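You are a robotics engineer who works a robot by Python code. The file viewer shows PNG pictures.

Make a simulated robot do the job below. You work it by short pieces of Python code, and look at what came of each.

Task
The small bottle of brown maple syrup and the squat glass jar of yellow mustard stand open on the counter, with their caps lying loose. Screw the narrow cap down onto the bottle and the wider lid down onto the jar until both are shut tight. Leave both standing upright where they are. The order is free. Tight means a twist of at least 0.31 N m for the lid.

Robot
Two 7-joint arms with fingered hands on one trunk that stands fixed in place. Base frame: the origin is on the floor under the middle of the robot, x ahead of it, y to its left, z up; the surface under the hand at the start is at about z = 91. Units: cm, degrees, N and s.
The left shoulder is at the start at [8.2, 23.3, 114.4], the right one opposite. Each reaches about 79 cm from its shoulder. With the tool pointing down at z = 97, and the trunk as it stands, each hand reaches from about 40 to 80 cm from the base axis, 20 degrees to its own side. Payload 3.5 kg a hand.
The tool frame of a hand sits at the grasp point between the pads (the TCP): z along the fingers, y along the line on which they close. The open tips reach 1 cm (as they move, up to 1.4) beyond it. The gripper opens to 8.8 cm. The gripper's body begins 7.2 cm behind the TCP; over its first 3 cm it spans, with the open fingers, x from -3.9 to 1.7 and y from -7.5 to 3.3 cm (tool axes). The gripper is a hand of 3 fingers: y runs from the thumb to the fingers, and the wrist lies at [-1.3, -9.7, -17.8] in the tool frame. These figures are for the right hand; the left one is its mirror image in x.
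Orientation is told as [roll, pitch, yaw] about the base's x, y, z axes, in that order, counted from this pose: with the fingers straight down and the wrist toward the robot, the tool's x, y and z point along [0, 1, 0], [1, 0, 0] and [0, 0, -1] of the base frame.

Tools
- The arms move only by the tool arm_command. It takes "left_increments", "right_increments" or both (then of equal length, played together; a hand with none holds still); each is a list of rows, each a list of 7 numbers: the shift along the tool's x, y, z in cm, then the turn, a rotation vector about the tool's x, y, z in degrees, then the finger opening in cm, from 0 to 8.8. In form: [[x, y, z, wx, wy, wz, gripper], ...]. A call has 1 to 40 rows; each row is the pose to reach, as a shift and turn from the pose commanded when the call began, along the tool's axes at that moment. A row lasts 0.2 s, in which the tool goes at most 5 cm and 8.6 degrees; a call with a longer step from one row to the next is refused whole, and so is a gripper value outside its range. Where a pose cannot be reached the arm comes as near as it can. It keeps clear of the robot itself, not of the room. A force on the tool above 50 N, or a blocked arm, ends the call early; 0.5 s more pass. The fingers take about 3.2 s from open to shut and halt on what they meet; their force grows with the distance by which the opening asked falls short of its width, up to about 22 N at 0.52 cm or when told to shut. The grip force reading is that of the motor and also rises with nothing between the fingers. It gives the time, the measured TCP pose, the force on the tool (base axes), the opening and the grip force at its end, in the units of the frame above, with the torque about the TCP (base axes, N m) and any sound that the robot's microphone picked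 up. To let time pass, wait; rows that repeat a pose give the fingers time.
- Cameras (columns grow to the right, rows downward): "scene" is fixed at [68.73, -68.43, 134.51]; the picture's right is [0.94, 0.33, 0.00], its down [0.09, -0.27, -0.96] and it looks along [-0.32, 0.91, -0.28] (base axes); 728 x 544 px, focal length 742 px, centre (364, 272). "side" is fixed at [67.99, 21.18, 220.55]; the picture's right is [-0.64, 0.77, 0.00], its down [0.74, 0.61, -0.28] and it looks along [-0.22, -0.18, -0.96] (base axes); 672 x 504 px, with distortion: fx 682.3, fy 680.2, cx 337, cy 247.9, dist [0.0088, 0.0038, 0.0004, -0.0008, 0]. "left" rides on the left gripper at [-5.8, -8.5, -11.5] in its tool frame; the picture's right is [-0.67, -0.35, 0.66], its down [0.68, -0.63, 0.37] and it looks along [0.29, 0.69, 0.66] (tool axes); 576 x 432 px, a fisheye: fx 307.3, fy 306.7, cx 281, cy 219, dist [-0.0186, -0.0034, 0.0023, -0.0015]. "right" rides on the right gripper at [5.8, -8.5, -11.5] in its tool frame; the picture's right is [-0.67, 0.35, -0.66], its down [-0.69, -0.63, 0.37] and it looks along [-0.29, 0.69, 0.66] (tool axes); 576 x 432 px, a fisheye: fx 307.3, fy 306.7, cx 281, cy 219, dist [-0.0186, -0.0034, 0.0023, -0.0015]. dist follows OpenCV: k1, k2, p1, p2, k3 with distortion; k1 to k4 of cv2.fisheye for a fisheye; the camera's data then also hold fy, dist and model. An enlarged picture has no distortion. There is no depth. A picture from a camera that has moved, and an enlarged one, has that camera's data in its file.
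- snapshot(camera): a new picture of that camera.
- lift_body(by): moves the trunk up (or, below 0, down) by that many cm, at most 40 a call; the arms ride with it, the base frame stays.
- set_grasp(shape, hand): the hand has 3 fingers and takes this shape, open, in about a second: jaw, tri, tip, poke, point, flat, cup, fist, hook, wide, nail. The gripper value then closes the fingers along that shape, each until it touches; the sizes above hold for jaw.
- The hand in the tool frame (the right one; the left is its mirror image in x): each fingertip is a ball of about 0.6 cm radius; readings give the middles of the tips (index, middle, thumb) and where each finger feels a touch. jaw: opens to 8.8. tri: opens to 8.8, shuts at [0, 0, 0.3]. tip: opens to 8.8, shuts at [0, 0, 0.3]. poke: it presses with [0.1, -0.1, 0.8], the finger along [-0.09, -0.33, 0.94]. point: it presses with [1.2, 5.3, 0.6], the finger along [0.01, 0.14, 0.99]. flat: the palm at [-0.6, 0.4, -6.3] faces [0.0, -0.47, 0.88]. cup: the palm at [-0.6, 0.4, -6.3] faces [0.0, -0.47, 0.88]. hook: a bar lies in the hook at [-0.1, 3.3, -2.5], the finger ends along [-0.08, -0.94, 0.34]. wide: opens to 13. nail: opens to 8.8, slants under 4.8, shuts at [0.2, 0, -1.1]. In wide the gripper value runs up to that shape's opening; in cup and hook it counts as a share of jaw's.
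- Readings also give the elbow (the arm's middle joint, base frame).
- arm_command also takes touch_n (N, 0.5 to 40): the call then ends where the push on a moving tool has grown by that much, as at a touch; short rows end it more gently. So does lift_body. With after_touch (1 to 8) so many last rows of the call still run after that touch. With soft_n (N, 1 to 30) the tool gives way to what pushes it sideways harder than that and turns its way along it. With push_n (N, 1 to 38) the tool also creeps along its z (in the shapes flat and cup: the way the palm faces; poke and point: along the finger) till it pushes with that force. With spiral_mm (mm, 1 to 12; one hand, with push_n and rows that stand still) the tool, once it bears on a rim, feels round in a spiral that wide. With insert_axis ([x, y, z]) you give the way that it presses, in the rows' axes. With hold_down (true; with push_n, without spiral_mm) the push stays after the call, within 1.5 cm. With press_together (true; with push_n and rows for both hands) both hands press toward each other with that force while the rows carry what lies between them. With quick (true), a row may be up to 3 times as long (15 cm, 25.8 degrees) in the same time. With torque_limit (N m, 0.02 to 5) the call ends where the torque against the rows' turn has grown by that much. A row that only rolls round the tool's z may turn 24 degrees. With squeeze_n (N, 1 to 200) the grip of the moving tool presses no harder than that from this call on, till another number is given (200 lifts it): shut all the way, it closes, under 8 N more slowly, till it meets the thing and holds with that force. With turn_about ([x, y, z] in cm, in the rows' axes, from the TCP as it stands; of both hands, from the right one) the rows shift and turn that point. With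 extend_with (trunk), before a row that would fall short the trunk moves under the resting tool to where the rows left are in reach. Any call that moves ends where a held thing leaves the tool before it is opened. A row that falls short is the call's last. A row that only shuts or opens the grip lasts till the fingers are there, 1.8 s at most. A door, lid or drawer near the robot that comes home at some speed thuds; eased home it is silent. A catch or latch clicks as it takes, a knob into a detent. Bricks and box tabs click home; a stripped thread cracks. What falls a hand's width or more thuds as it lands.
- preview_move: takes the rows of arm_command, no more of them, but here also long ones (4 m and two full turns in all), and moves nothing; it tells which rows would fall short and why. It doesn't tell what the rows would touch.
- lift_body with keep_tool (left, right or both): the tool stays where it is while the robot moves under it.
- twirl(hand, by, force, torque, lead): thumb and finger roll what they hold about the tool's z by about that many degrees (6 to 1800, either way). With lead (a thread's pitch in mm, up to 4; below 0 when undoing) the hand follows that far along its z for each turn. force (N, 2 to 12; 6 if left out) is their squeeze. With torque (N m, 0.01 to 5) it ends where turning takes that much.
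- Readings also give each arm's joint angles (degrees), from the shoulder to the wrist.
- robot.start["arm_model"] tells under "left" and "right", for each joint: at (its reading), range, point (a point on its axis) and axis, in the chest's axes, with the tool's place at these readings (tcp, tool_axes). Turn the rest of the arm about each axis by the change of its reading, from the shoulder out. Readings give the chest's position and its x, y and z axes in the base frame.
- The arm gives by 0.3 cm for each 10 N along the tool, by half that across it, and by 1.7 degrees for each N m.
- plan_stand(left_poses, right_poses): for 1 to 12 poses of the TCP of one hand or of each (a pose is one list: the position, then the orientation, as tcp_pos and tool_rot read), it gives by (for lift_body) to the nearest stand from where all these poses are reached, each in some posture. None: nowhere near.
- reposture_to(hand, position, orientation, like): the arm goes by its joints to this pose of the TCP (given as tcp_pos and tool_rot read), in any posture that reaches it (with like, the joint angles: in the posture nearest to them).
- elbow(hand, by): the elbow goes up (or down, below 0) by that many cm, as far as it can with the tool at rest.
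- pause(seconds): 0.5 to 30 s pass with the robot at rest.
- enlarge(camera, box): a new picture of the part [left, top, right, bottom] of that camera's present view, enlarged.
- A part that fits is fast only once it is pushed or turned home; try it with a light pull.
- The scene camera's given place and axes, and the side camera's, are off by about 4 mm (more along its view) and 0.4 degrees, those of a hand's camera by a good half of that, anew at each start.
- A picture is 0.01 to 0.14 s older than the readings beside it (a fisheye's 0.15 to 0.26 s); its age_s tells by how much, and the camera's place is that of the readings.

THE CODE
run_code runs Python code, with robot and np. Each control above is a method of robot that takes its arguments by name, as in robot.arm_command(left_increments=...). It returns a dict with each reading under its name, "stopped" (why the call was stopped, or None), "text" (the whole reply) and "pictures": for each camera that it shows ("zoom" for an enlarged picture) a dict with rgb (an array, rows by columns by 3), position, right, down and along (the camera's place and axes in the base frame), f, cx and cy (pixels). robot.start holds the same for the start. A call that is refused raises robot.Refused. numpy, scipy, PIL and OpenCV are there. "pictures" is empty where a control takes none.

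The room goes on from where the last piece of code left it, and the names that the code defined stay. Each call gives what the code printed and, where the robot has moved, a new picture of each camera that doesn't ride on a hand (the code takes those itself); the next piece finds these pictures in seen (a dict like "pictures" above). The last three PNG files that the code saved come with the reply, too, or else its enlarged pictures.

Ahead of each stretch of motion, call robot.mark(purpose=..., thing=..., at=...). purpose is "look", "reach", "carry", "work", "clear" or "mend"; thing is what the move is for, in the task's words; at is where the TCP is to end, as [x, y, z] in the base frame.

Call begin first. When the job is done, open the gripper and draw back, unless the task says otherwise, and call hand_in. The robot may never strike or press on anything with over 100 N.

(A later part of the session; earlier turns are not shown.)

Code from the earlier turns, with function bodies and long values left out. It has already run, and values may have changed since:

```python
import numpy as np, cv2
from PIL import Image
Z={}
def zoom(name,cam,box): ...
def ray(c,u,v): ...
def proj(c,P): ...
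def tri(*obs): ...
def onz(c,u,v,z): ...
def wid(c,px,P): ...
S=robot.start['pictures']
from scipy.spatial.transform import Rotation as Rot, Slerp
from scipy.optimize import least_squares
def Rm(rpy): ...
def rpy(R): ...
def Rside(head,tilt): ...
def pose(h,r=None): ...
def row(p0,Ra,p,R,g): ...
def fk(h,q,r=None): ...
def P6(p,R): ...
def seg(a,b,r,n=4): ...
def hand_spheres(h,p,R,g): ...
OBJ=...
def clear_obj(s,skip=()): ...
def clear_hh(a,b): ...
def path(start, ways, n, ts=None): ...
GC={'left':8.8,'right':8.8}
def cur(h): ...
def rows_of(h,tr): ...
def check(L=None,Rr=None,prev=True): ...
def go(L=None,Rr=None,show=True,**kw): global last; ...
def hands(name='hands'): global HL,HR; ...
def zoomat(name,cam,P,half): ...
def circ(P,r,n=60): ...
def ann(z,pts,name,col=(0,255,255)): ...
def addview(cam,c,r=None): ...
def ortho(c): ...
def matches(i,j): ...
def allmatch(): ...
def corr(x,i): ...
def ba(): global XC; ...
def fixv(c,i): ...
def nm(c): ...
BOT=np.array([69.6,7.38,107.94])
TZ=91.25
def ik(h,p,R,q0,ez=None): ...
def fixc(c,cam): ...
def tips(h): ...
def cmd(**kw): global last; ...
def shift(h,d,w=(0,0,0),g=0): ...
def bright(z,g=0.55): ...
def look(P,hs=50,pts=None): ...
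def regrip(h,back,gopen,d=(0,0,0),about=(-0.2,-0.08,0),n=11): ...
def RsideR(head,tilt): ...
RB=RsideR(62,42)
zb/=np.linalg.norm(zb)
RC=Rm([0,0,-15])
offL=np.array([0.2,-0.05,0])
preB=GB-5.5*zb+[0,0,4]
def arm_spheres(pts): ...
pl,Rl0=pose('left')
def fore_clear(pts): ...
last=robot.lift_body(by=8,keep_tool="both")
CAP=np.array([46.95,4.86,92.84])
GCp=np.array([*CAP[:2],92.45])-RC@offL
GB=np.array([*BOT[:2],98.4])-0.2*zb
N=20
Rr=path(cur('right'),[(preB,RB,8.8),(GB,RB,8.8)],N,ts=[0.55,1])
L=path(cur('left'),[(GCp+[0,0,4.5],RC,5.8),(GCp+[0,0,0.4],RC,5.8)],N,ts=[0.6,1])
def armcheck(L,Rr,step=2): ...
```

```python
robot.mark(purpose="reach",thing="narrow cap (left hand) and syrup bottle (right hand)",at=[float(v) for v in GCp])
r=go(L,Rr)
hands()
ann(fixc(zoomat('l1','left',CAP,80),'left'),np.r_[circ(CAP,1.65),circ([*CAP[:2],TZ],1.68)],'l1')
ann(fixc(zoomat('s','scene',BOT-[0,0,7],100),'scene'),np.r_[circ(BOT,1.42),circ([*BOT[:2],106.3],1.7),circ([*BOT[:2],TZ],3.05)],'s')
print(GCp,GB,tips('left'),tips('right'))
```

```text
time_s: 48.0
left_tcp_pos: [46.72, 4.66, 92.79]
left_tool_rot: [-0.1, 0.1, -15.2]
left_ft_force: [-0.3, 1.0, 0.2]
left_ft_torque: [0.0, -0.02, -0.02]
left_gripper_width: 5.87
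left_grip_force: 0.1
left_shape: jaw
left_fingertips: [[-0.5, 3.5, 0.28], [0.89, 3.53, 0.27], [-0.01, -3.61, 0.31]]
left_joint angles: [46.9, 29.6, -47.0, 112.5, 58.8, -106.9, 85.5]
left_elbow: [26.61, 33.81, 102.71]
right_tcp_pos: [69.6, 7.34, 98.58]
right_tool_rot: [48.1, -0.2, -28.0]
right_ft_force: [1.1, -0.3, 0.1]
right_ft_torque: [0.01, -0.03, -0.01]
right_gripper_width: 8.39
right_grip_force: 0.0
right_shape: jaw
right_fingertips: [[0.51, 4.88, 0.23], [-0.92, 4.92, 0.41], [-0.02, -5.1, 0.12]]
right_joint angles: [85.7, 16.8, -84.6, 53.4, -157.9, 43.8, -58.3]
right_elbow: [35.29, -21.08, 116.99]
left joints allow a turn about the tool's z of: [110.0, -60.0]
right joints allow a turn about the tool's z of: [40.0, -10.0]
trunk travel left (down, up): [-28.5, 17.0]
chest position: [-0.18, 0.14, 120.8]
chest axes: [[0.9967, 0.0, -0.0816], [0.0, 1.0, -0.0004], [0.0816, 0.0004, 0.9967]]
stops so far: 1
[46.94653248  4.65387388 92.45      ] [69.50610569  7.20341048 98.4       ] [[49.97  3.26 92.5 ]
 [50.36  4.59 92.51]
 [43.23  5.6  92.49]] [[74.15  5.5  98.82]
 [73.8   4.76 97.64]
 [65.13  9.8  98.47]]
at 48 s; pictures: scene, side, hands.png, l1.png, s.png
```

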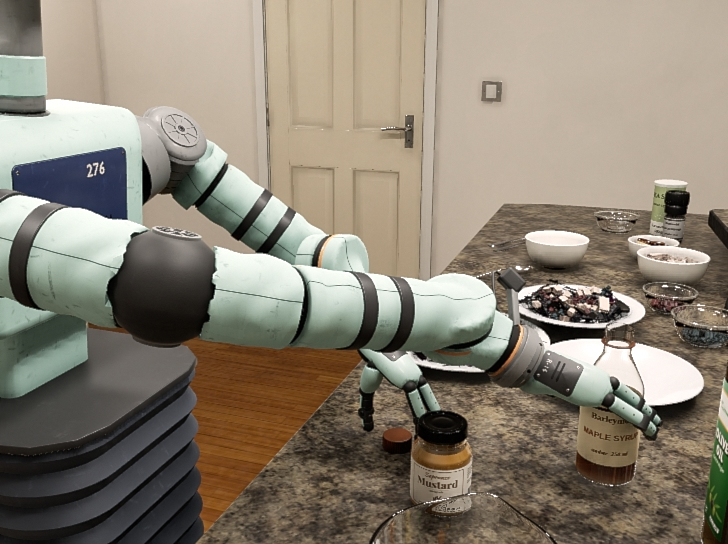

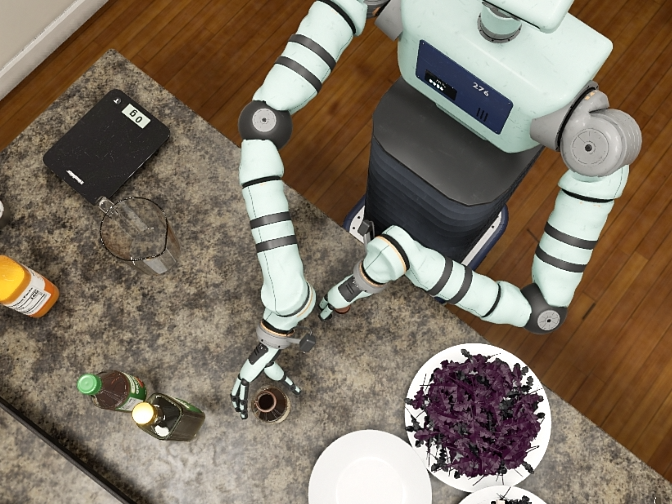

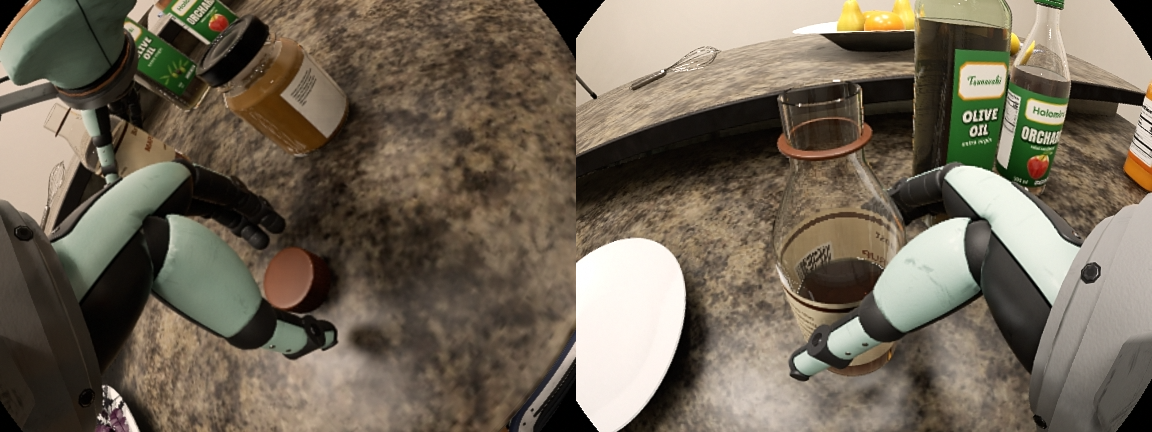

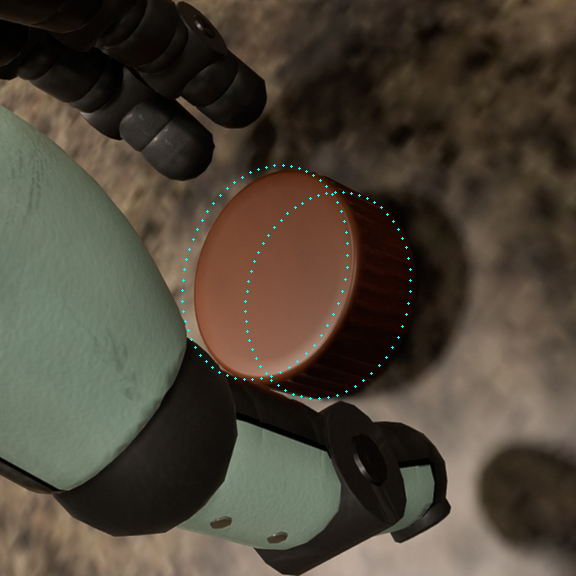

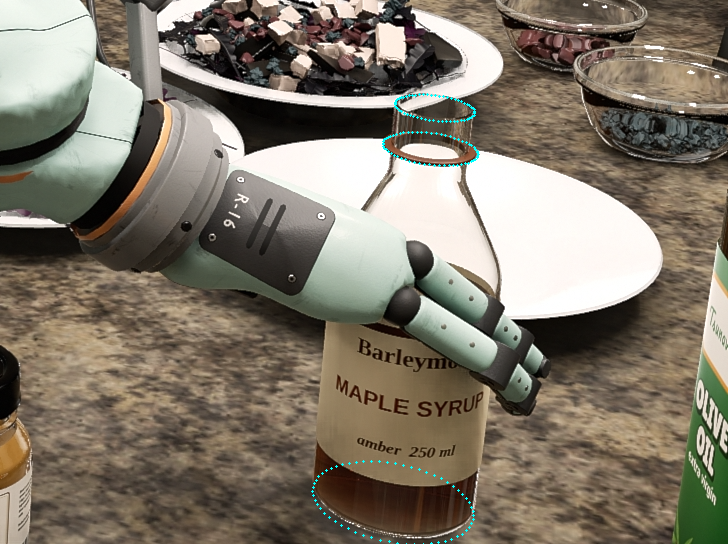

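```python
dl=[0.15,-0.06,-0.35];dr=[-0.07,-0.12,-0.12]
r=cmd(left_increments=[shift('left',dl,g=5.3),shift('left',dl,g=4.8),shift('left',dl,g=0)],right_increments=[shift('right',dr,g=8.0),shift('right',dr,g=7.5),shift('right',dr,g=0)])
hands()
bp=lambda B:np.r_[circ(B,1.42),circ([*B[:2],106.3],1.7),circ([*B[:2],TZ],3.0)]
ann(fixc(zoomat('l1','left',CAP,80),'left'),np.r_[circ(CAP,1.65),circ([*CAP[:2],TZ],1.68)],'l1')
ann(fixc(zoomat('s','scene',BOT-[0,0,7],100),'scene'),bp(BOT),'s')
ann(fixc(zoomat('r1','right',BOT,85),'right'),bp(BOT),'r1')
offL=np.array([0.15,0,0])
R2=Rm([0,0,26]);H2=np.array([*BOT[:2],110.1])-R2@offL
pl,Rl0=pose('left')
OBJ.pop('cap')
L=path(cur('left'),[(pl+[0.5,2,7],Rl0,0),(np.array([52,13.5,107.5]),Rm([0,0,-12]),0),(np.array([61,15,112.5]),Rm([0,0,0]),0),(np.array([67.8,10.5,112.5]),Rm([0,0,15]),0),(H2,R2,0)],22)
check(L,None);armcheck(L,None,2)
```

```text
time_s: 51.2
left_tcp_pos: [46.92, 4.62, 92.5]
left_tool_rot: [-0.1, 0.0, -15.2]
left_ft_force: [0.3, 1.3, 0.6]
left_mean force: [-0.13, 0.09, -0.13]
left_ft_torque: [0.06, -0.01, -0.01]
left_gripper_width: 2.42
left_grip_force: 15.7
left_shape: jaw
left_fingertips: [[-0.64, 1.65, 0.3], [0.89, 2.0, 0.31], [0.01, -1.95, 0.19]]
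left_touch: [[-0.44, 1.39, 0.13], [0.83, 1.71, 0.31], [0.07, -1.61, 0.22]]
left_joint angles: [46.7, 29.4, -47.2, 111.8, 58.0, -105.9, 84.9]
left_elbow: [26.66, 33.63, 102.57]
right_tcp_pos: [69.51, 7.07, 98.63]
right_tool_rot: [48.1, -0.4, -28.0]
right_ft_force: [1.0, -0.1, -0.6]
right_mean force: [0.3, 0.09, 0.13]
right_ft_torque: [-0.05, -0.02, 0.0]
right_gripper_width: 6.52
right_grip_force: 21.6
right_shape: jaw
right_fingertips: [[0.55, 3.43, 0.37], [-1.04, 3.25, 0.34], [-0.01, -3.37, 0.41]]
right_touch: [[0.47, 3.1, 0.33], [-0.96, 2.91, 0.35], [0.04, -3.14, 0.27]]
right_joint angles: [85.5, 17.4, -84.8, 54.5, -158.7, 44.2, -57.7]
right_elbow: [35.18, -21.4, 116.84]
left joints allow a turn about the tool's z of: [110.0, -60.0]
right joints allow a turn about the tool's z of: [40.0, -10.0]
trunk travel left (down, up): [-28.5, 17.0]
chest position: [-0.16, 0.15, 120.8]
chest axes: [[0.9967, 0.0, -0.0817], [0.0, 1.0, -0.0005], [0.0817, 0.0005, 0.9967]]
stops so far: 1
hand-hand 3.1 {'Ljar': 4.2, 'Lneck': 1.1, 'Ltable': 1.0, 'Ljarlid': 4.8, 'Rbot': -0.1, 'Rneck': 1.3, 'Rjarlid': 4.2, 'Rsh': 0.5}
left max step 2.75 4.1
every row is in reach
left fingertips at the last pose, as now bent (base frame): [[71.5, 7.4, 109.9], [71.1, 8.9, 109.9], [68.0, 6.4, 110.0]]
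1 [  48.   30.  -46.  113.   62. -109.   86.] [  85.   17.  -85.   53. -158.   43.  -59.] hh 3.6 {} {'bot': -0.3, 'neck': 1.0, 'jarlid': 3.6, 'sh': 0.2} (8.2, 4.6) [ 27.  34. 103.] [ 35. -21. 117.]
3 [  51.   32.  -43.  115.   68. -113.   88.] [  85.   17.  -85.   53. -158.   43.  -59.] hh 2.2 {} {'bot': -0.3, 'neck': 1.0, 'jarlid': 3.6, 'sh': 0.2} (9.3, 5.1) [ 28.  34. 105.] [ 35. -21. 117.]
5 [  54.   35.  -40.  116.   75. -117.   90.] [  85.   17.  -85.   53. -158.   43.  -59.] hh 1.8 {} {'bot': -0.3, 'neck': 1.0, 'jarlid': 3.6, 'sh': 0.2} (10.9, 6.0) [ 29.  35. 107.] [ 35. -21. 117.]
7 [  56.   39.  -35.  115.   82. -118.   88.] [  85.   17.  -85.   53. -158.   43.  -59.] hh 3.6 {} {'bot': -0.3, 'neck': 1.0, 'jarlid': 3.6, 'sh': 0.2} (12.9, 7.7) [ 29.  37. 109.] [ 35. -21. 117.]
9 [  59.   42.  -31.  111.   86. -118.   84.] [  85.   17.  -85.   53. -158.   43.  -59.] hh 3.5 {} {'bot': -0.3, 'neck': 1.0, 'jarlid': 3.6, 'sh': 0.2} (14.8, 9.3) [ 30.  38. 111.] [ 35. -21. 117.]
11 [  66.   41.  -31.  101.   87. -120.   84.] [  85.   17.  -85.   53. -158.   43.  -59.] hh 3.6 {} {'bot': -0.3, 'neck': 1.0, 'jarlid': 3.6, 'sh': 0.2} (17.1, 11.2) [ 31.  37. 114.] [ 35. -21. 117.]
13 [  72.   37.  -31.   87.   83. -118.   81.] [  85.   17.  -85.   53. -158.   43.  -59.] hh 5.4 {} {'bot': -0.3, 'neck': 1.0, 'jarlid': 3.6, 'sh': 0.2} (19.2, 13.1) [ 33.  34. 116.] [ 35. -21. 117.]
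15 [  78.   31.  -34.   73.   76. -114.   82.] [  85.   17.  -85.   53. -158.   43.  -59.] hh 4.7 {} {'bot': -0.3, 'neck': 1.0, 'jarlid': 3.6, 'sh': 0.2} (20.9, 14.9) [ 35.  30. 118.] [ 35. -21. 117.]
17 [  85.   24.  -38.   56.   69. -109.   83.] [  85.   17.  -85.   53. -158.   43.  -59.] hh 5.0 {'neck': 3.8} {'bot': -0.3, 'neck': 1.0, 'jarlid': 3.6, 'sh': 0.2} (23.4, 17.8) [ 36.  25. 120.] [ 35. -21. 117.]
19 [  91.   17.  -40.   41.   64. -104.   86.] [  85.   17.  -85.   53. -158.   43.  -59.] hh 5.8 {'neck': 2.5} {'bot': -0.3, 'neck': 1.0, 'jarlid': 3.6, 'sh': 0.2} (25.2, 20.4) [ 36.  21. 122.] [ 35. -21. 117.]
21 [ 95.  11. -43.  28.  61. -98.  87.] [  85.   17.  -85.   53. -158.   43.  -59.] hh 5.0 {'neck': 1.1} {'bot': -0.3, 'neck': 1.0, 'jarlid': 3.6, 'sh': 0.2} (26.4, 22.9) [ 35.  17. 123.] [ 35. -21. 117.]
at 51 s; pictures: scene, side, l1.png, s.png, r1.png
```

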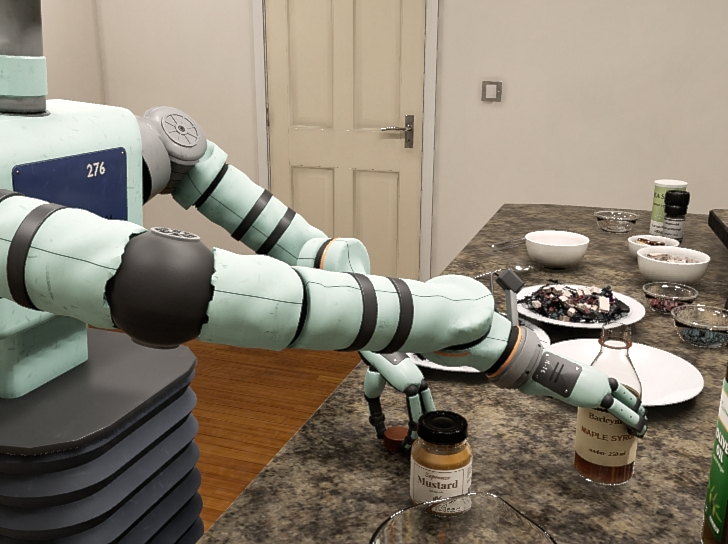

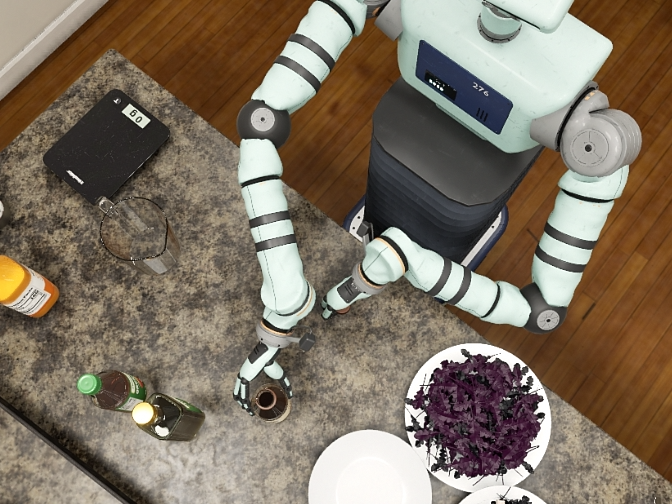

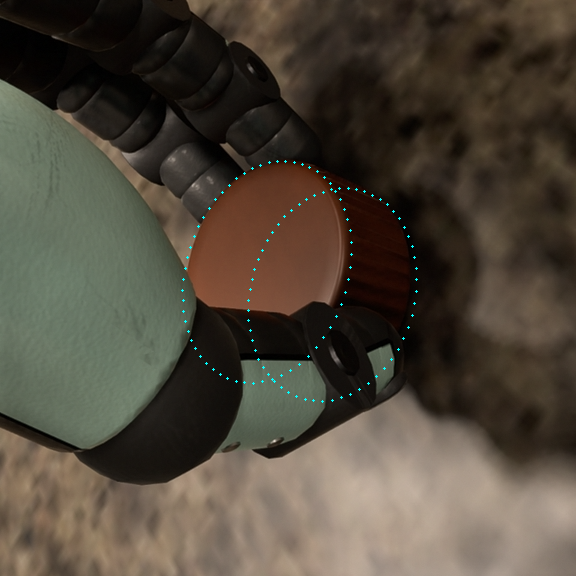

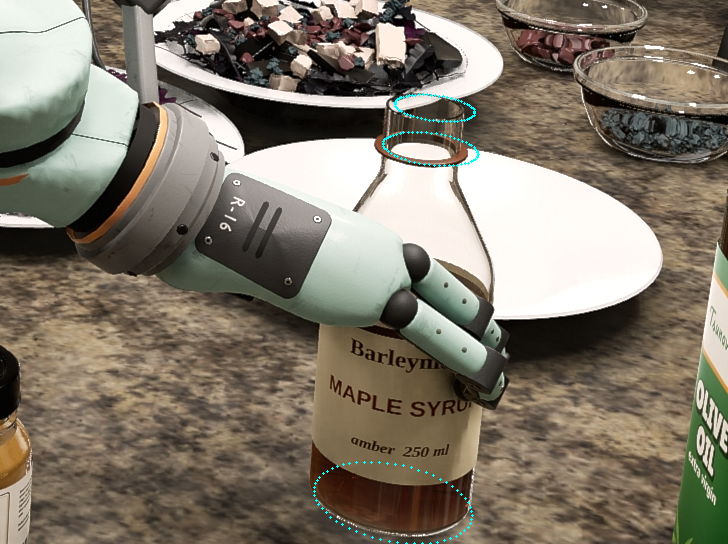

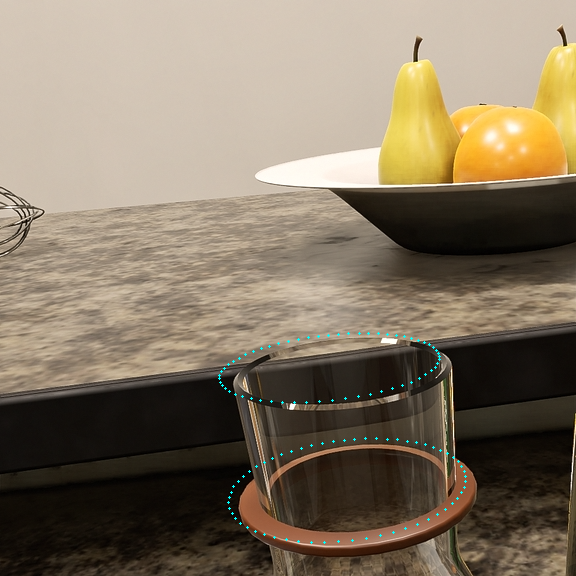

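```python
B2=tri((fixc(Z['s'],'scene'),424,106),(fixc(Z['r1'],'right'),343,373));print(B2)
BOT2=np.array([*B2[0][:2],107.93])
ann(fixc(zoomat('sd','side',BOT,40),'side'),bp(BOT2),'sd')
H2=np.array([*BOT2[:2],110.1])-R2@offL
L=path(cur('left'),[(pl+[-0.3,2.5,5],Rl0,0),(np.array([50,14,106]),Rm([0,0,-15]),0),(np.array([60.5,16,112.3]),Rm([0,0,-3]),0),(np.array([67.6,10.5,112.4]),Rm([0,0,15]),0),(H2,R2,0)],22)
check(L,None);armcheck(L,None,2)
```

```text
(array([ 69.22,   7.24, 107.96]), [0.04, 0.04])
hand-hand 4.3 {'Ljar': 4.5, 'Lneck': 1.1, 'Ltable': 0.9, 'Rbot': -0.1, 'Rneck': 1.3, 'Rjarlid': 4.2, 'Rsh': 0.5}
left max step 2.93 4.5
every row is in reach
left fingertips at the last pose, as now bent (base frame): [[71.1, 7.3, 109.9], [70.7, 8.8, 109.9], [67.6, 6.2, 110.0]]
1 [  48.   31.  -45.  114.   62. -108.   86.] [  85.   17.  -85.   53. -158.   43.  -59.] hh 4.1 {} {'bot': -0.3, 'neck': 1.0, 'jarlid': 3.6, 'sh': 0.2} (8.2, 4.5) [ 27.  34. 103.] [ 35. -21. 117.]
3 [  49.   33.  -43.  117.   68. -113.   88.] [  85.   17.  -85.   53. -158.   43.  -59.] hh 3.4 {} {'bot': -0.3, 'neck': 1.0, 'jarlid': 3.6, 'sh': 0.2} (9.5, 5.1) [ 27.  35. 104.] [ 35. -21. 117.]
5 [  51.   38.  -39.  119.   75. -115.   88.] [  85.   17.  -85.   53. -158.   43.  -59.] hh 3.9 {} {'bot': -0.3, 'neck': 1.0, 'jarlid': 3.6, 'sh': 0.2} (11.1, 6.4) [ 28.  37. 106.] [ 35. -21. 117.]
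7 [  54.   43.  -33.  118.   83. -115.   84.] [  85.   17.  -85.   53. -158.   43.  -59.] hh 5.6 {} {'bot': -0.3, 'neck': 1.0, 'jarlid': 3.6, 'sh': 0.2} (13.2, 8.3) [ 28.  39. 109.] [ 35. -21. 117.]
9 [  58.   45.  -31.  113.   87. -116.   82.] [  85.   17.  -85.   53. -158.   43.  -59.] hh 4.8 {} {'bot': -0.3, 'neck': 1.0, 'jarlid': 3.6, 'sh': 0.2} (15.2, 9.9) [ 29.  40. 111.] [ 35. -21. 117.]
11 [  65.   43.  -30.  102.   88. -118.   81.] [  85.   17.  -85.   53. -158.   43.  -59.] hh 4.6 {} {'bot': -0.3, 'neck': 1.0, 'jarlid': 3.6, 'sh': 0.2} (17.4, 11.5) [ 31.  38. 114.] [ 35. -21. 117.]
13 [  71.   39.  -31.   88.   84. -116.   77.] [  85.   17.  -85.   53. -158.   43.  -59.] hh 6.4 {} {'bot': -0.3, 'neck': 1.0, 'jarlid': 3.6, 'sh': 0.2} (19.1, 13.1) [ 33.  35. 116.] [ 35. -21. 117.]
15 [  77.   33.  -34.   74.   76. -113.   81.] [  85.   17.  -85.   53. -158.   43.  -59.] hh 5.2 {} {'bot': -0.3, 'neck': 1.0, 'jarlid': 3.6, 'sh': 0.2} (20.8, 14.8) [ 35.  31. 118.] [ 35. -21. 117.]
17 [  85.   24.  -38.   57.   70. -109.   84.] [  85.   17.  -85.   53. -158.   43.  -59.] hh 4.8 {'neck': 3.8} {'bot': -0.3, 'neck': 1.0, 'jarlid': 3.6, 'sh': 0.2} (23.2, 17.5) [ 36.  26. 120.] [ 35. -21. 117.]
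19 [  90.   17.  -41.   43.   65. -106.   88.] [  85.   17.  -85.   53. -158.   43.  -59.] hh 5.4 {'neck': 2.5} {'bot': -0.3, 'neck': 1.0, 'jarlid': 3.6, 'sh': 0.2} (24.9, 20.0) [ 36.  21. 122.] [ 35. -21. 117.]
21 [  94.   12.  -43.   31.   62. -101.   89.] [  85.   17.  -85.   53. -158.   43.  -59.] hh 4.7 {'neck': 1.1} {'bot': -0.3, 'neck': 1.0, 'jarlid': 3.6, 'sh': 0.2} (25.9, 22.2) [ 35.  18. 123.] [ 35. -21. 117.]
at 51 s; pictures: scene, side, sd.png
```

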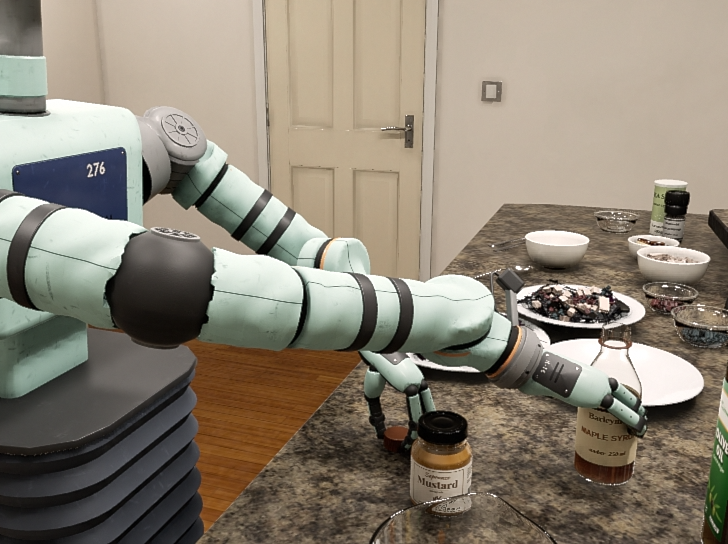

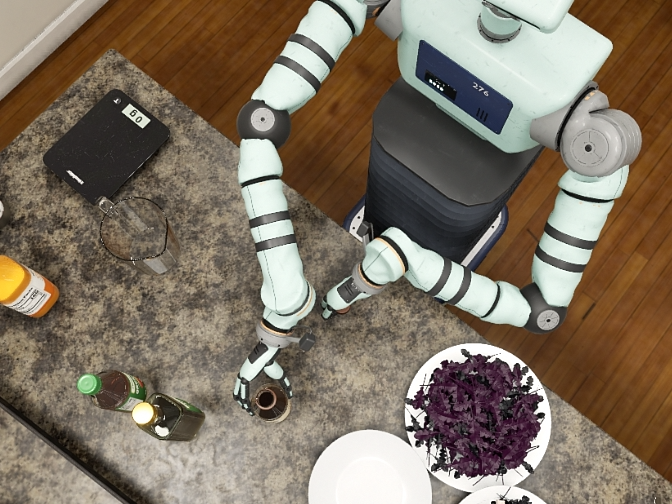

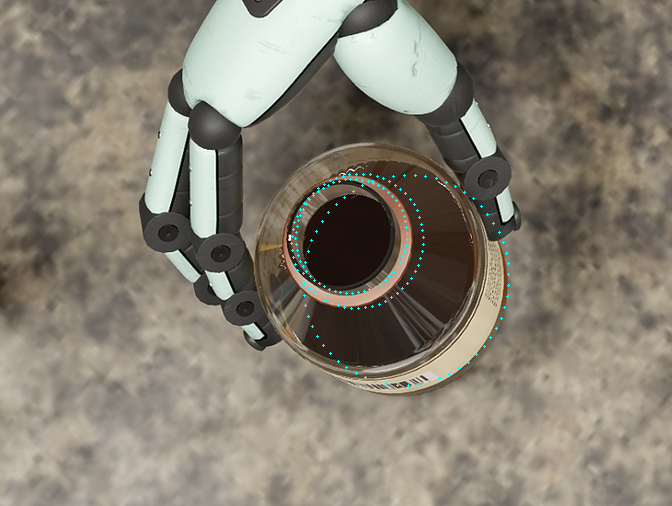

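```python
robot.mark(purpose="carry",thing="narrow cap",at=[float(H2[0]),float(H2[1]),108.2])
r=go(L,None)
p,R=pose('left');c=p+R@offL
pts=np.r_[bp(BOT2),circ(c+[0,0,0.34],1.62),circ(c-[0,0,1.25],1.68)]
look(BOT2+[0,0,1],45,pts);print(c,BOT2)
```

```text
time_s: 53.5
left_tcp_pos: [50.11, 14.08, 106.31]
left_tool_rot: [-0.1, 0.1, -14.8]
left_ft_force: [-0.6, 0.3, 0.2]
left_ft_torque: [-0.01, -0.02, 0.0]
left_gripper_width: 0.79
left_grip_force: 0.1
left_shape: jaw
left_fingertips: [[-0.5, 1.15, 0.33], [0.91, 1.19, 0.29], [0.04, -0.92, 0.14]]
left_joint angles: [56.3, 45.2, -31.3, 115.5, 86.9, -115.5, 82.4]
left_elbow: [28.17, 40.05, 110.96]
right_tcp_pos: [69.49, 7.21, 98.56]
right_tool_rot: [48.0, -0.4, -28.1]
right_ft_force: [0.4, 0.2, 0.3]
right_ft_torque: [-0.06, -0.04, 0.02]
right_gripper_width: 6.52
right_grip_force: 22.3
right_shape: jaw
right_fingertips: [[0.55, 3.43, 0.37], [-1.04, 3.25, 0.34], [-0.01, -3.37, 0.41]]
right_touch: [[0.37, 2.99, 0.34], [-0.98, 2.91, 0.29], [-0.16, -3.13, 0.25]]
right_joint angles: [85.5, 17.3, -84.8, 54.4, -158.7, 44.2, -57.7]
right_elbow: [35.41, -21.31, 116.95]
left joints allow a turn about the tool's z of: [120.0, -60.0]
trunk travel left (down, up): [-28.4, 17.0]
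chest position: [-0.12, 0.04, 120.78]
chest axes: [[0.9966, -0.0001, -0.082], [0.0, 1.0, -0.0009], [0.082, 0.0009, 0.9966]]
stops so far: 1
stopped in row 10 (left hand): the held thing left the tool; the commanded pose is now the measured one
[ 50.14831636  14.2250234  106.3097382 ] [ 69.22   7.24 107.93]
at 55 s; pictures: scene, side, s.png, r1.png, l1.png
```

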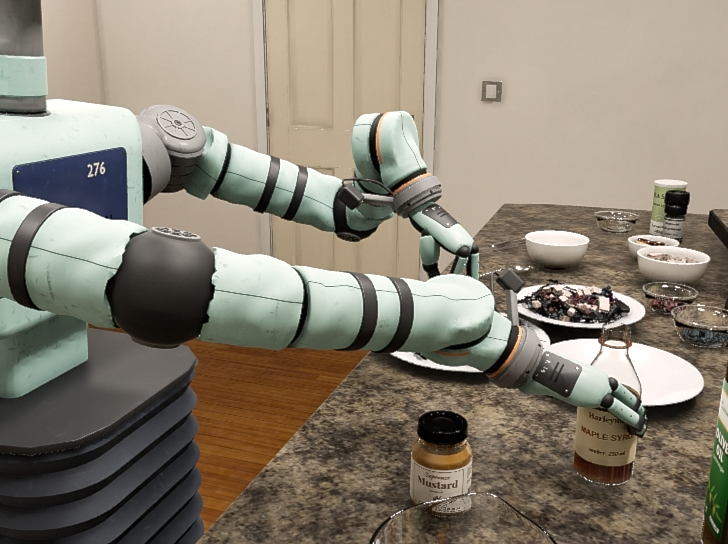

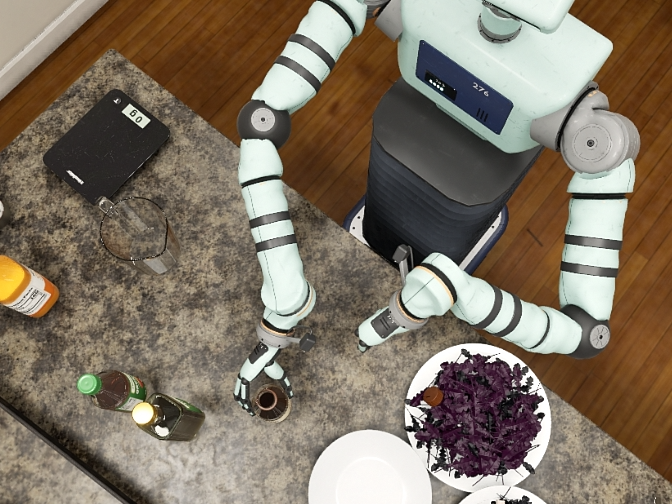

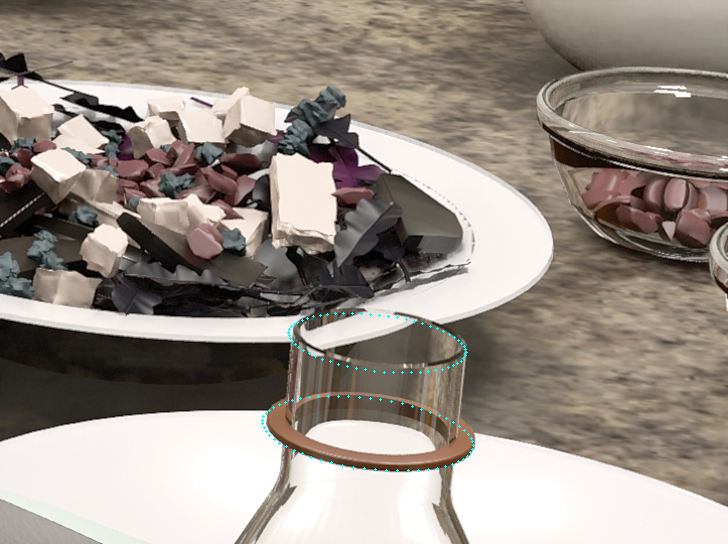

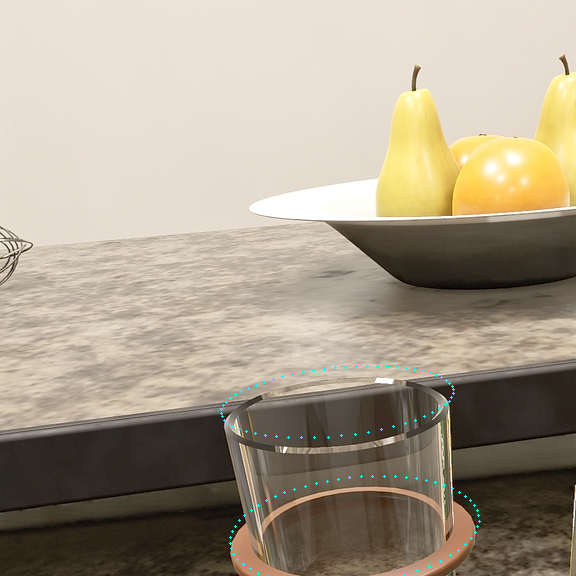

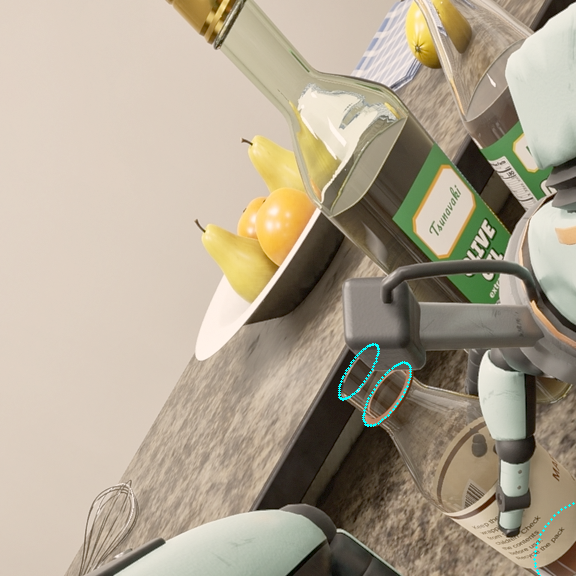

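```python
Image.fromarray(bright(zoom('sd','side',[393,366,473,426]),0.7)['rgb']).save('sd.png')
Pc=onz(fixc(S['side'],'side'),433,396,95);print(Pc)
hands();print(proj(HL,Pc),proj(HR,Pc),proj(S['scene'],Pc))
Image.fromarray(bright(zoom('sd2','side',[390,330,570,500]),0.7)['rgb']).save('sd2.png')
```

```text
[49.95379044 28.48174299 95.        ]
[[280.34033247 423.81386559]] [[-13.38615095 534.43487157]] [[465.52220417 346.25990098]]
at 58 s; pictures: sd.png, hands.png, sd2.png
```

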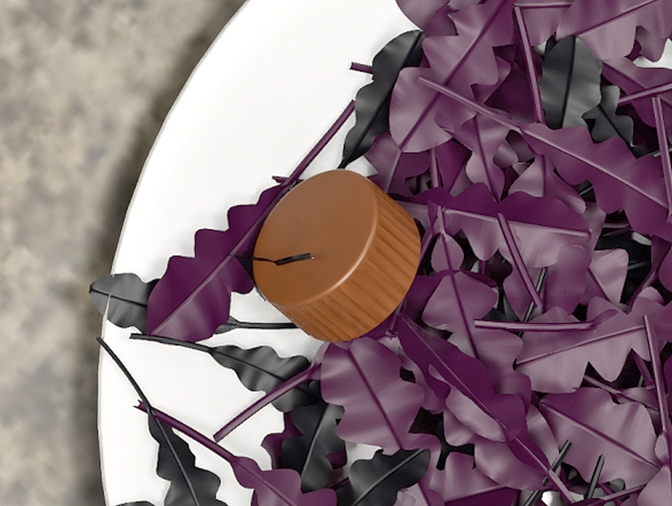

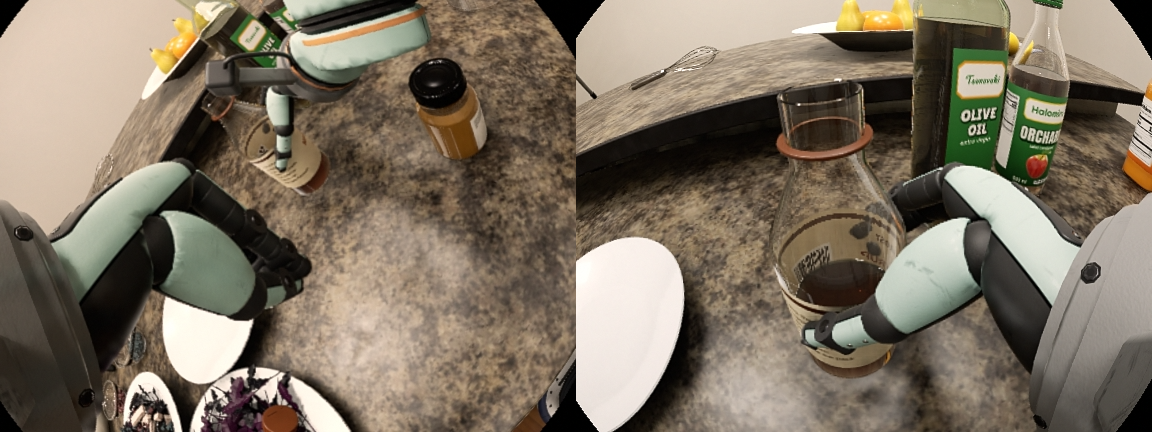

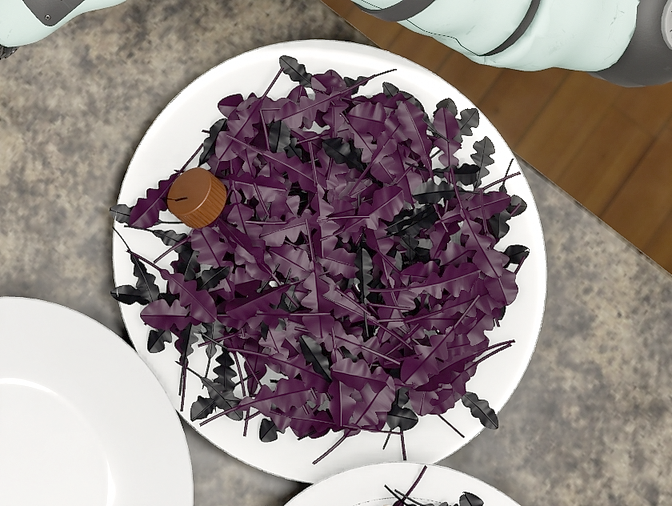

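```python
zl=fixc(zoom('l1','left',[232,368,332,432]),'left');zs=fixc(zoom('sd','side',[403,374,463,419]),'side')
Image.fromarray(bright(zl,0.7)['rgb']).save('l1.png');Image.fromarray(bright(zs,0.7)['rgb']).save('sd.png')
print(zl['rgb'].shape,zl['f'],zs['f'])
```

```text
(576, 576, 3) 1437.3 7643.0
at 61 s; pictures: l1.png, sd.png
```

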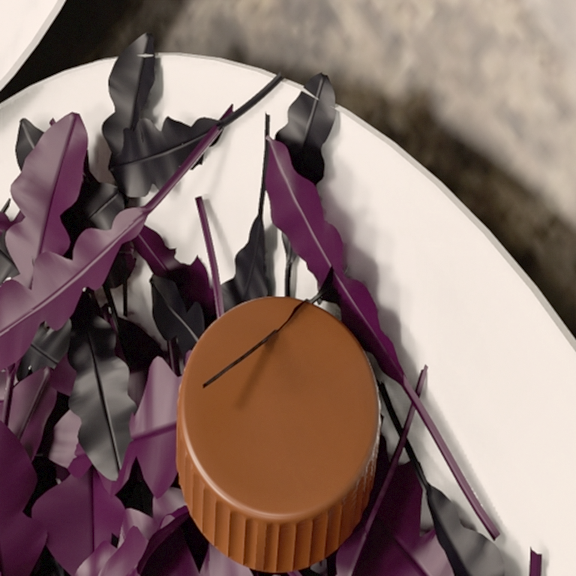

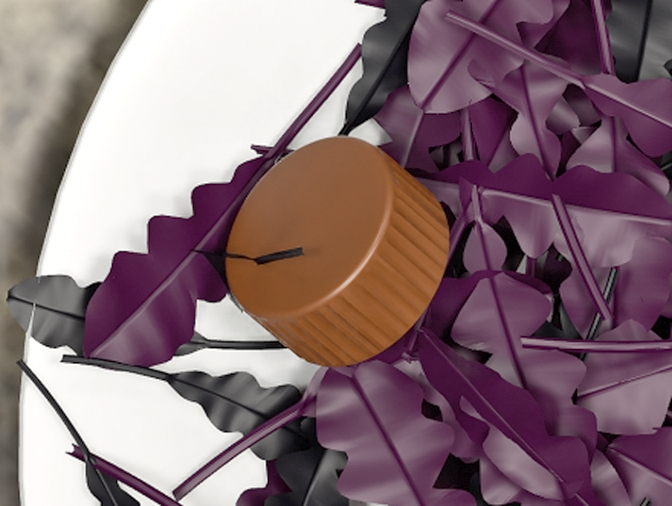

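```python
def capmask(z):
    hsv=cv2.cvtColor(z['rgb'],cv2.COLOR_RGB2HSV)
    m=((hsv[...,0]>=4)&(hsv[...,0]<=17)&(hsv[...,1]>120)&(hsv[...,2]>35)).astype(np.uint8)
    m=cv2.morphologyEx(m,cv2.MORPH_OPEN,np.ones((5,5),np.uint8))
    n,lab,st,_=cv2.connectedComponentsWithStats(m);k=1+st[1:,4].argmax()
    return cv2.convexHull(np.argwhere(lab==k)[:,::-1].astype(np.int32))[:,0]+0.5
def cyl(c,n,r,h,m=72):
    a=np.cross(n,[1,0,0]);a/=np.linalg.norm(a);b=np.cross(n,a);t=np.linspace(0,2*np.pi,m,endpoint=False)[:,None]
    e=np.cos(t)*a+np.sin(t)*b
    return np.r_[c+(r-0.1)*e,c-0.1*n+r*e,c-h*n+r*e]
def nrm(x): n=np.array([x[0],x[1],1.]); return n/np.linalg.norm(n)
D=np.stack([np.cos(np.linspace(0,2*np.pi,48,endpoint=False)),np.sin(np.linspace(0,2*np.pi,48,endpoint=False))])
def fitcap(views,x0):
    sup=[(capmask(z)@D).max(0) for z in views]
    def f(x):
        P=cyl(x[:3],nrm(x[3:5]),x[5],x[6])
        return np.r_[np.concatenate([((proj(z,P)@D).max(0)-s)*wid(z,1,x0[:3]) for z,s in zip(views,sup)]),(x[5]-1.66)*2,(x[6]-1.62)*1]
    s=least_squares(f,x0,loss='soft_l1',f_scale=0.04);print(s.x.round(3),np.abs(s.fun).mean());return s.x
xc=fitcap([zl,zs],np.array([50,28,94.5,0.1,-0.4,1.66,1.6]))
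nc=nrm(xc[3:5]);print(nc,np.degrees(np.arccos(nc[2])),np.degrees(np.arctan2(nc[1],nc[0])))
P=cyl(xc[:3],nc,xc[5],xc[6]);print(P[:,2].min(),P[:,2].max())
ann(bright(zl),P,'l1');ann(bright(zs),P,'sd')
print('rim',tri((zl,325,103),(zs,35,290)))
print('stem tip',tri((zl,204,386),(zs,302,251)))
```

```text
[49.962 27.858 94.846 -0.02  -1.232  1.669  1.6  ] 0.04607191627933875
[-0.01259846 -0.77643215  0.63007491] 50.9443503808697 -90.92960476118036
92.54207612497328 96.07897254361588
rim (array([53.37, 25.19, 93.13]), [0.05, 0.05])
stem tip (array([50.55, 28.  , 96.11]), [0.05, 0.05])
at 61 s; pictures: l1.png, sd.png
```

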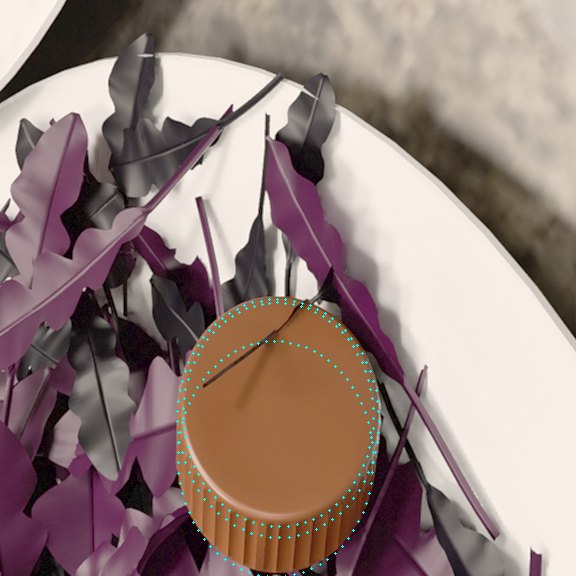

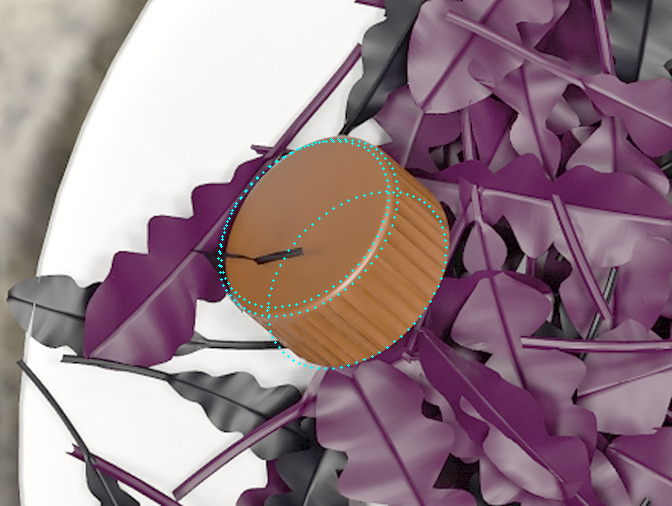

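```python
def fitcap2(views,x0,edges=None):
    sup=[(capmask(z)@D).max(0) for z in views]
    def f(x):
        P=cyl(x[:3],nrm(x[3:5]),1.67,1.6);res=[]
        for i,(z,s) in enumerate(zip(views,sup)):
            k=wid(z,1,x0[:3]);uv=proj(z,P)+x[5+2*i:7+2*i]/k
            res.append(((uv@D).max(0)-s)*k)
            if edges and edges[i] is not None:
                ring=proj(z,cyl(x[:3],nrm(x[3:5]),1.67,1.6,400)[400:800])+x[5+2*i:7+2*i]/k
                res.append(np.linalg.norm(ring[None]-np.array(edges[i])[:,None],axis=2).min(1)*k*2)
        return np.r_[np.concatenate(res),x[5:]*0.3]
    s=least_squares(f,np.r_[x0[:5],np.zeros(2*len(views))],loss='soft_l1',f_scale=0.03);n=nrm(s.x[3:5])
    print(s.x.round(3),'res',np.abs(s.fun).mean().round(3),'tilt',np.degrees(np.arccos(n[2])).round(1),'az',np.degrees(np.arctan2(n[1],n[0])).round(1));return s.x
xc=fitcap2([zl,zs],xc)
xc=fitcap2([zl,zs],xc,[[(200,484),(235,514),(280,523),(325,508)],[(393,200),(380,252),(345,292),(300,315)]])
nc=nrm(xc[3:5]);CT=xc[:3].copy()
def Rcap(n,turn=0):
    z=-n;y=np.cross([0,0,1.],n);y/=np.linalg.norm(y)
    if y[0]<0:y=-y
    return np.stack([np.cross(y,z),y,z],1)@Rot.from_euler('z',turn,degrees=True).as_matrix()
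RP=Rcap(nc);GP_=CT-0.35*nc;print(rpy(RP),GP_)
GC['left']=8.8
L=path(cur('left'),[(GP_+5*nc,RP,5.6)],14)
check(L+[(GP_+2.5*nc,RP,5.6),(GP_,RP,5.6)],None);armcheck(L+[(GP_+2.5*nc,RP,5.6),(GP_,RP,5.6)],None,2)
```

```text
[50.052 27.832 94.733  0.112 -1.389 -0.028 -0.026  0.114 -0.049] res 0.01 tilt 54.3 az -85.4
[50.066 27.85  94.772  0.115 -1.332 -0.006 -0.023  0.11  -0.062] res 0.014 tilt 53.2 az -85.0
[53.19737575  0.          4.95709952] [50.0422023  28.12941689 94.56267161]
hand-hand 4.3 {'Lplate': 4.4, 'Lcab': -4.4, 'Ltable': 2.0, 'Rbot': 0.0, 'Rneck': 1.4, 'Rjarlid': 4.2, 'Rsh': 0.6}
left max step 2.5 5.3
every row is in reach
left fingertips at the last pose, as now bent (base frame): [[50.2, 28.0, 93.8], [50.2, 28.9, 95.1], [49.7, 28.2, 94.6]]
1 [  57.   46.  -34.  115.   86. -119.   84.] [  86.   16.  -85.   52. -158.   43.  -59.] hh 4.9 {} {'bot': -0.2, 'neck': 1.1, 'jarlid': 3.5, 'sh': 0.3} (15.1, 9.9) [ 29.  40. 111.] [ 35. -21. 117.]
3 [  59.   46.  -39.  115.   85. -125.   89.] [  86.   16.  -85.   52. -158.   43.  -59.] hh 6.3 {} {'bot': -0.2, 'neck': 1.1, 'jarlid': 3.5, 'sh': 0.3} (15.6, 10.2) [ 29.  40. 112.] [ 35. -21. 117.]
5 [  61.   46.  -45.  114.   84. -133.   94.] [  86.   16.  -85.   52. -158.   43.  -59.] hh 7.3 {} {'bot': -0.2, 'neck': 1.1, 'jarlid': 3.5, 'sh': 0.3} (15.8, 10.3) [ 30.  39. 112.] [ 35. -21. 117.]
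7 [  62.   45.  -52.  112.   84. -143.  101.] [  86.   16.  -85.   52. -158.   43.  -59.] hh 8.5 {'cab': 3.8} {'bot': -0.2, 'neck': 1.1, 'jarlid': 3.5, 'sh': 0.3} (15.7, 9.9) [ 30.  38. 112.] [ 35. -21. 117.]
9 [  63.   43.  -59.  109.   85. -152.  108.] [  86.   16.  -85.   52. -158.   43.  -59.] hh 6.5 {'cab': 1.5} {'bot': -0.2, 'neck': 1.1, 'jarlid': 3.5, 'sh': 0.3} (15.1, 9.1) [ 30.  38. 112.] [ 35. -21. 117.]
11 [  64.   42.  -64.  106.   88. -160.  116.] [  86.   16.  -85.   52. -158.   43.  -59.] hh 5.1 {'cab': -0.2} {'bot': -0.2, 'neck': 1.1, 'jarlid': 3.5, 'sh': 0.3} (14.0, 8.0) [ 31.  37. 112.] [ 35. -21. 117.]
13 [  65.   41.  -69.  103.   91. -166.  122.] [  86.   16.  -85.   52. -158.   43.  -59.] hh 4.6 {'cab': -1.1} {'bot': -0.2, 'neck': 1.1, 'jarlid': 3.5, 'sh': 0.3} (13.5, 7.6) [ 31.  36. 112.] [ 35. -21. 117.]
15 [  62.   47.  -72.  105.   75. -147.  108.] [  86.   16.  -85.   52. -158.   43.  -59.] hh 7.9 {'cab': -4.4} {'bot': -0.2, 'neck': 1.1, 'jarlid': 3.5, 'sh': 0.3} (10.7, 6.4) [ 29.  39. 112.] [ 35. -21. 117.]
at 64 s; pictures: scene, side
```

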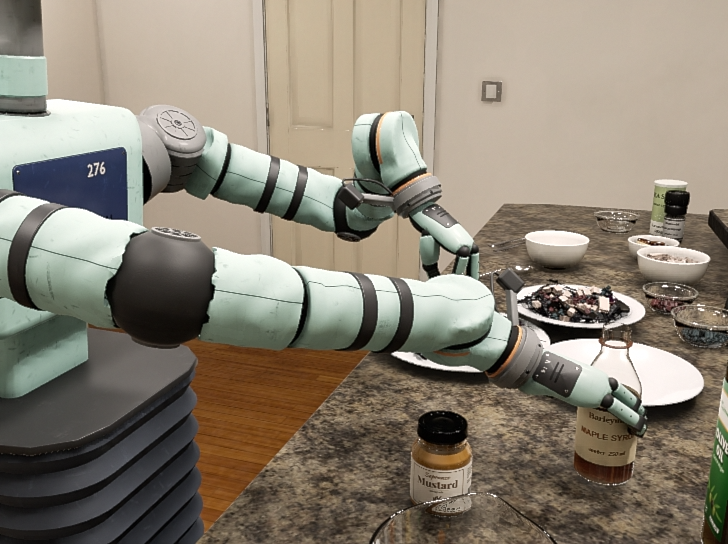

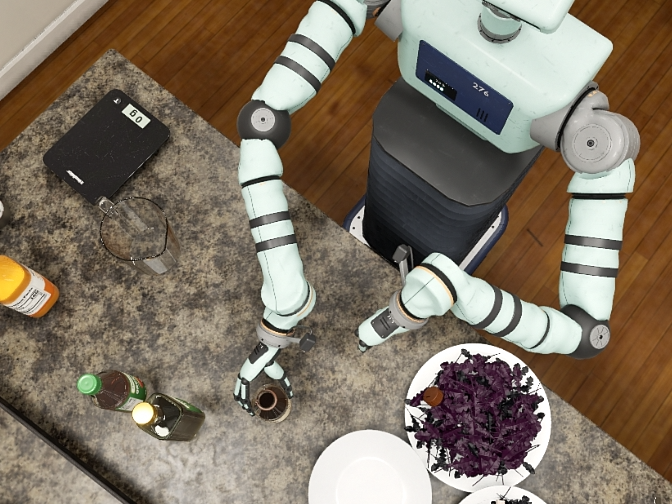

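```python
zl2=fixc(zoom('l1','left',[232,368,332,432]),'left');zs2=fixc(zoom('sd','side',[403,374,463,419]),'side')
xc2=fitcap2([zl2,zs2],xc)
print(((capmask(zl2)@D).max(0)-(capmask(zl)@D).max(0))[::6].round(1),((capmask(zs2)@D).max(0)-(capmask(zs)@D).max(0))[::6].round(1))
P=cyl(xc2[:3],nrm(xc2[3:5]),1.67,1.6)
ann(bright(zl2),P,'l1');ann(bright(zs2),P,'sd')
```

```text
[50.051 27.823 94.751  0.114 -1.39  -0.019 -0.029  0.118 -0.04 ] res 0.01 tilt 54.4 az -85.3
[ 0.   0.7  1.   0.7  0.   0.  -1.  -0. ] [0. 0. 0. 0. 0. 0. 0. 0.]
at 66 s; pictures: l1.png, sd.png
```

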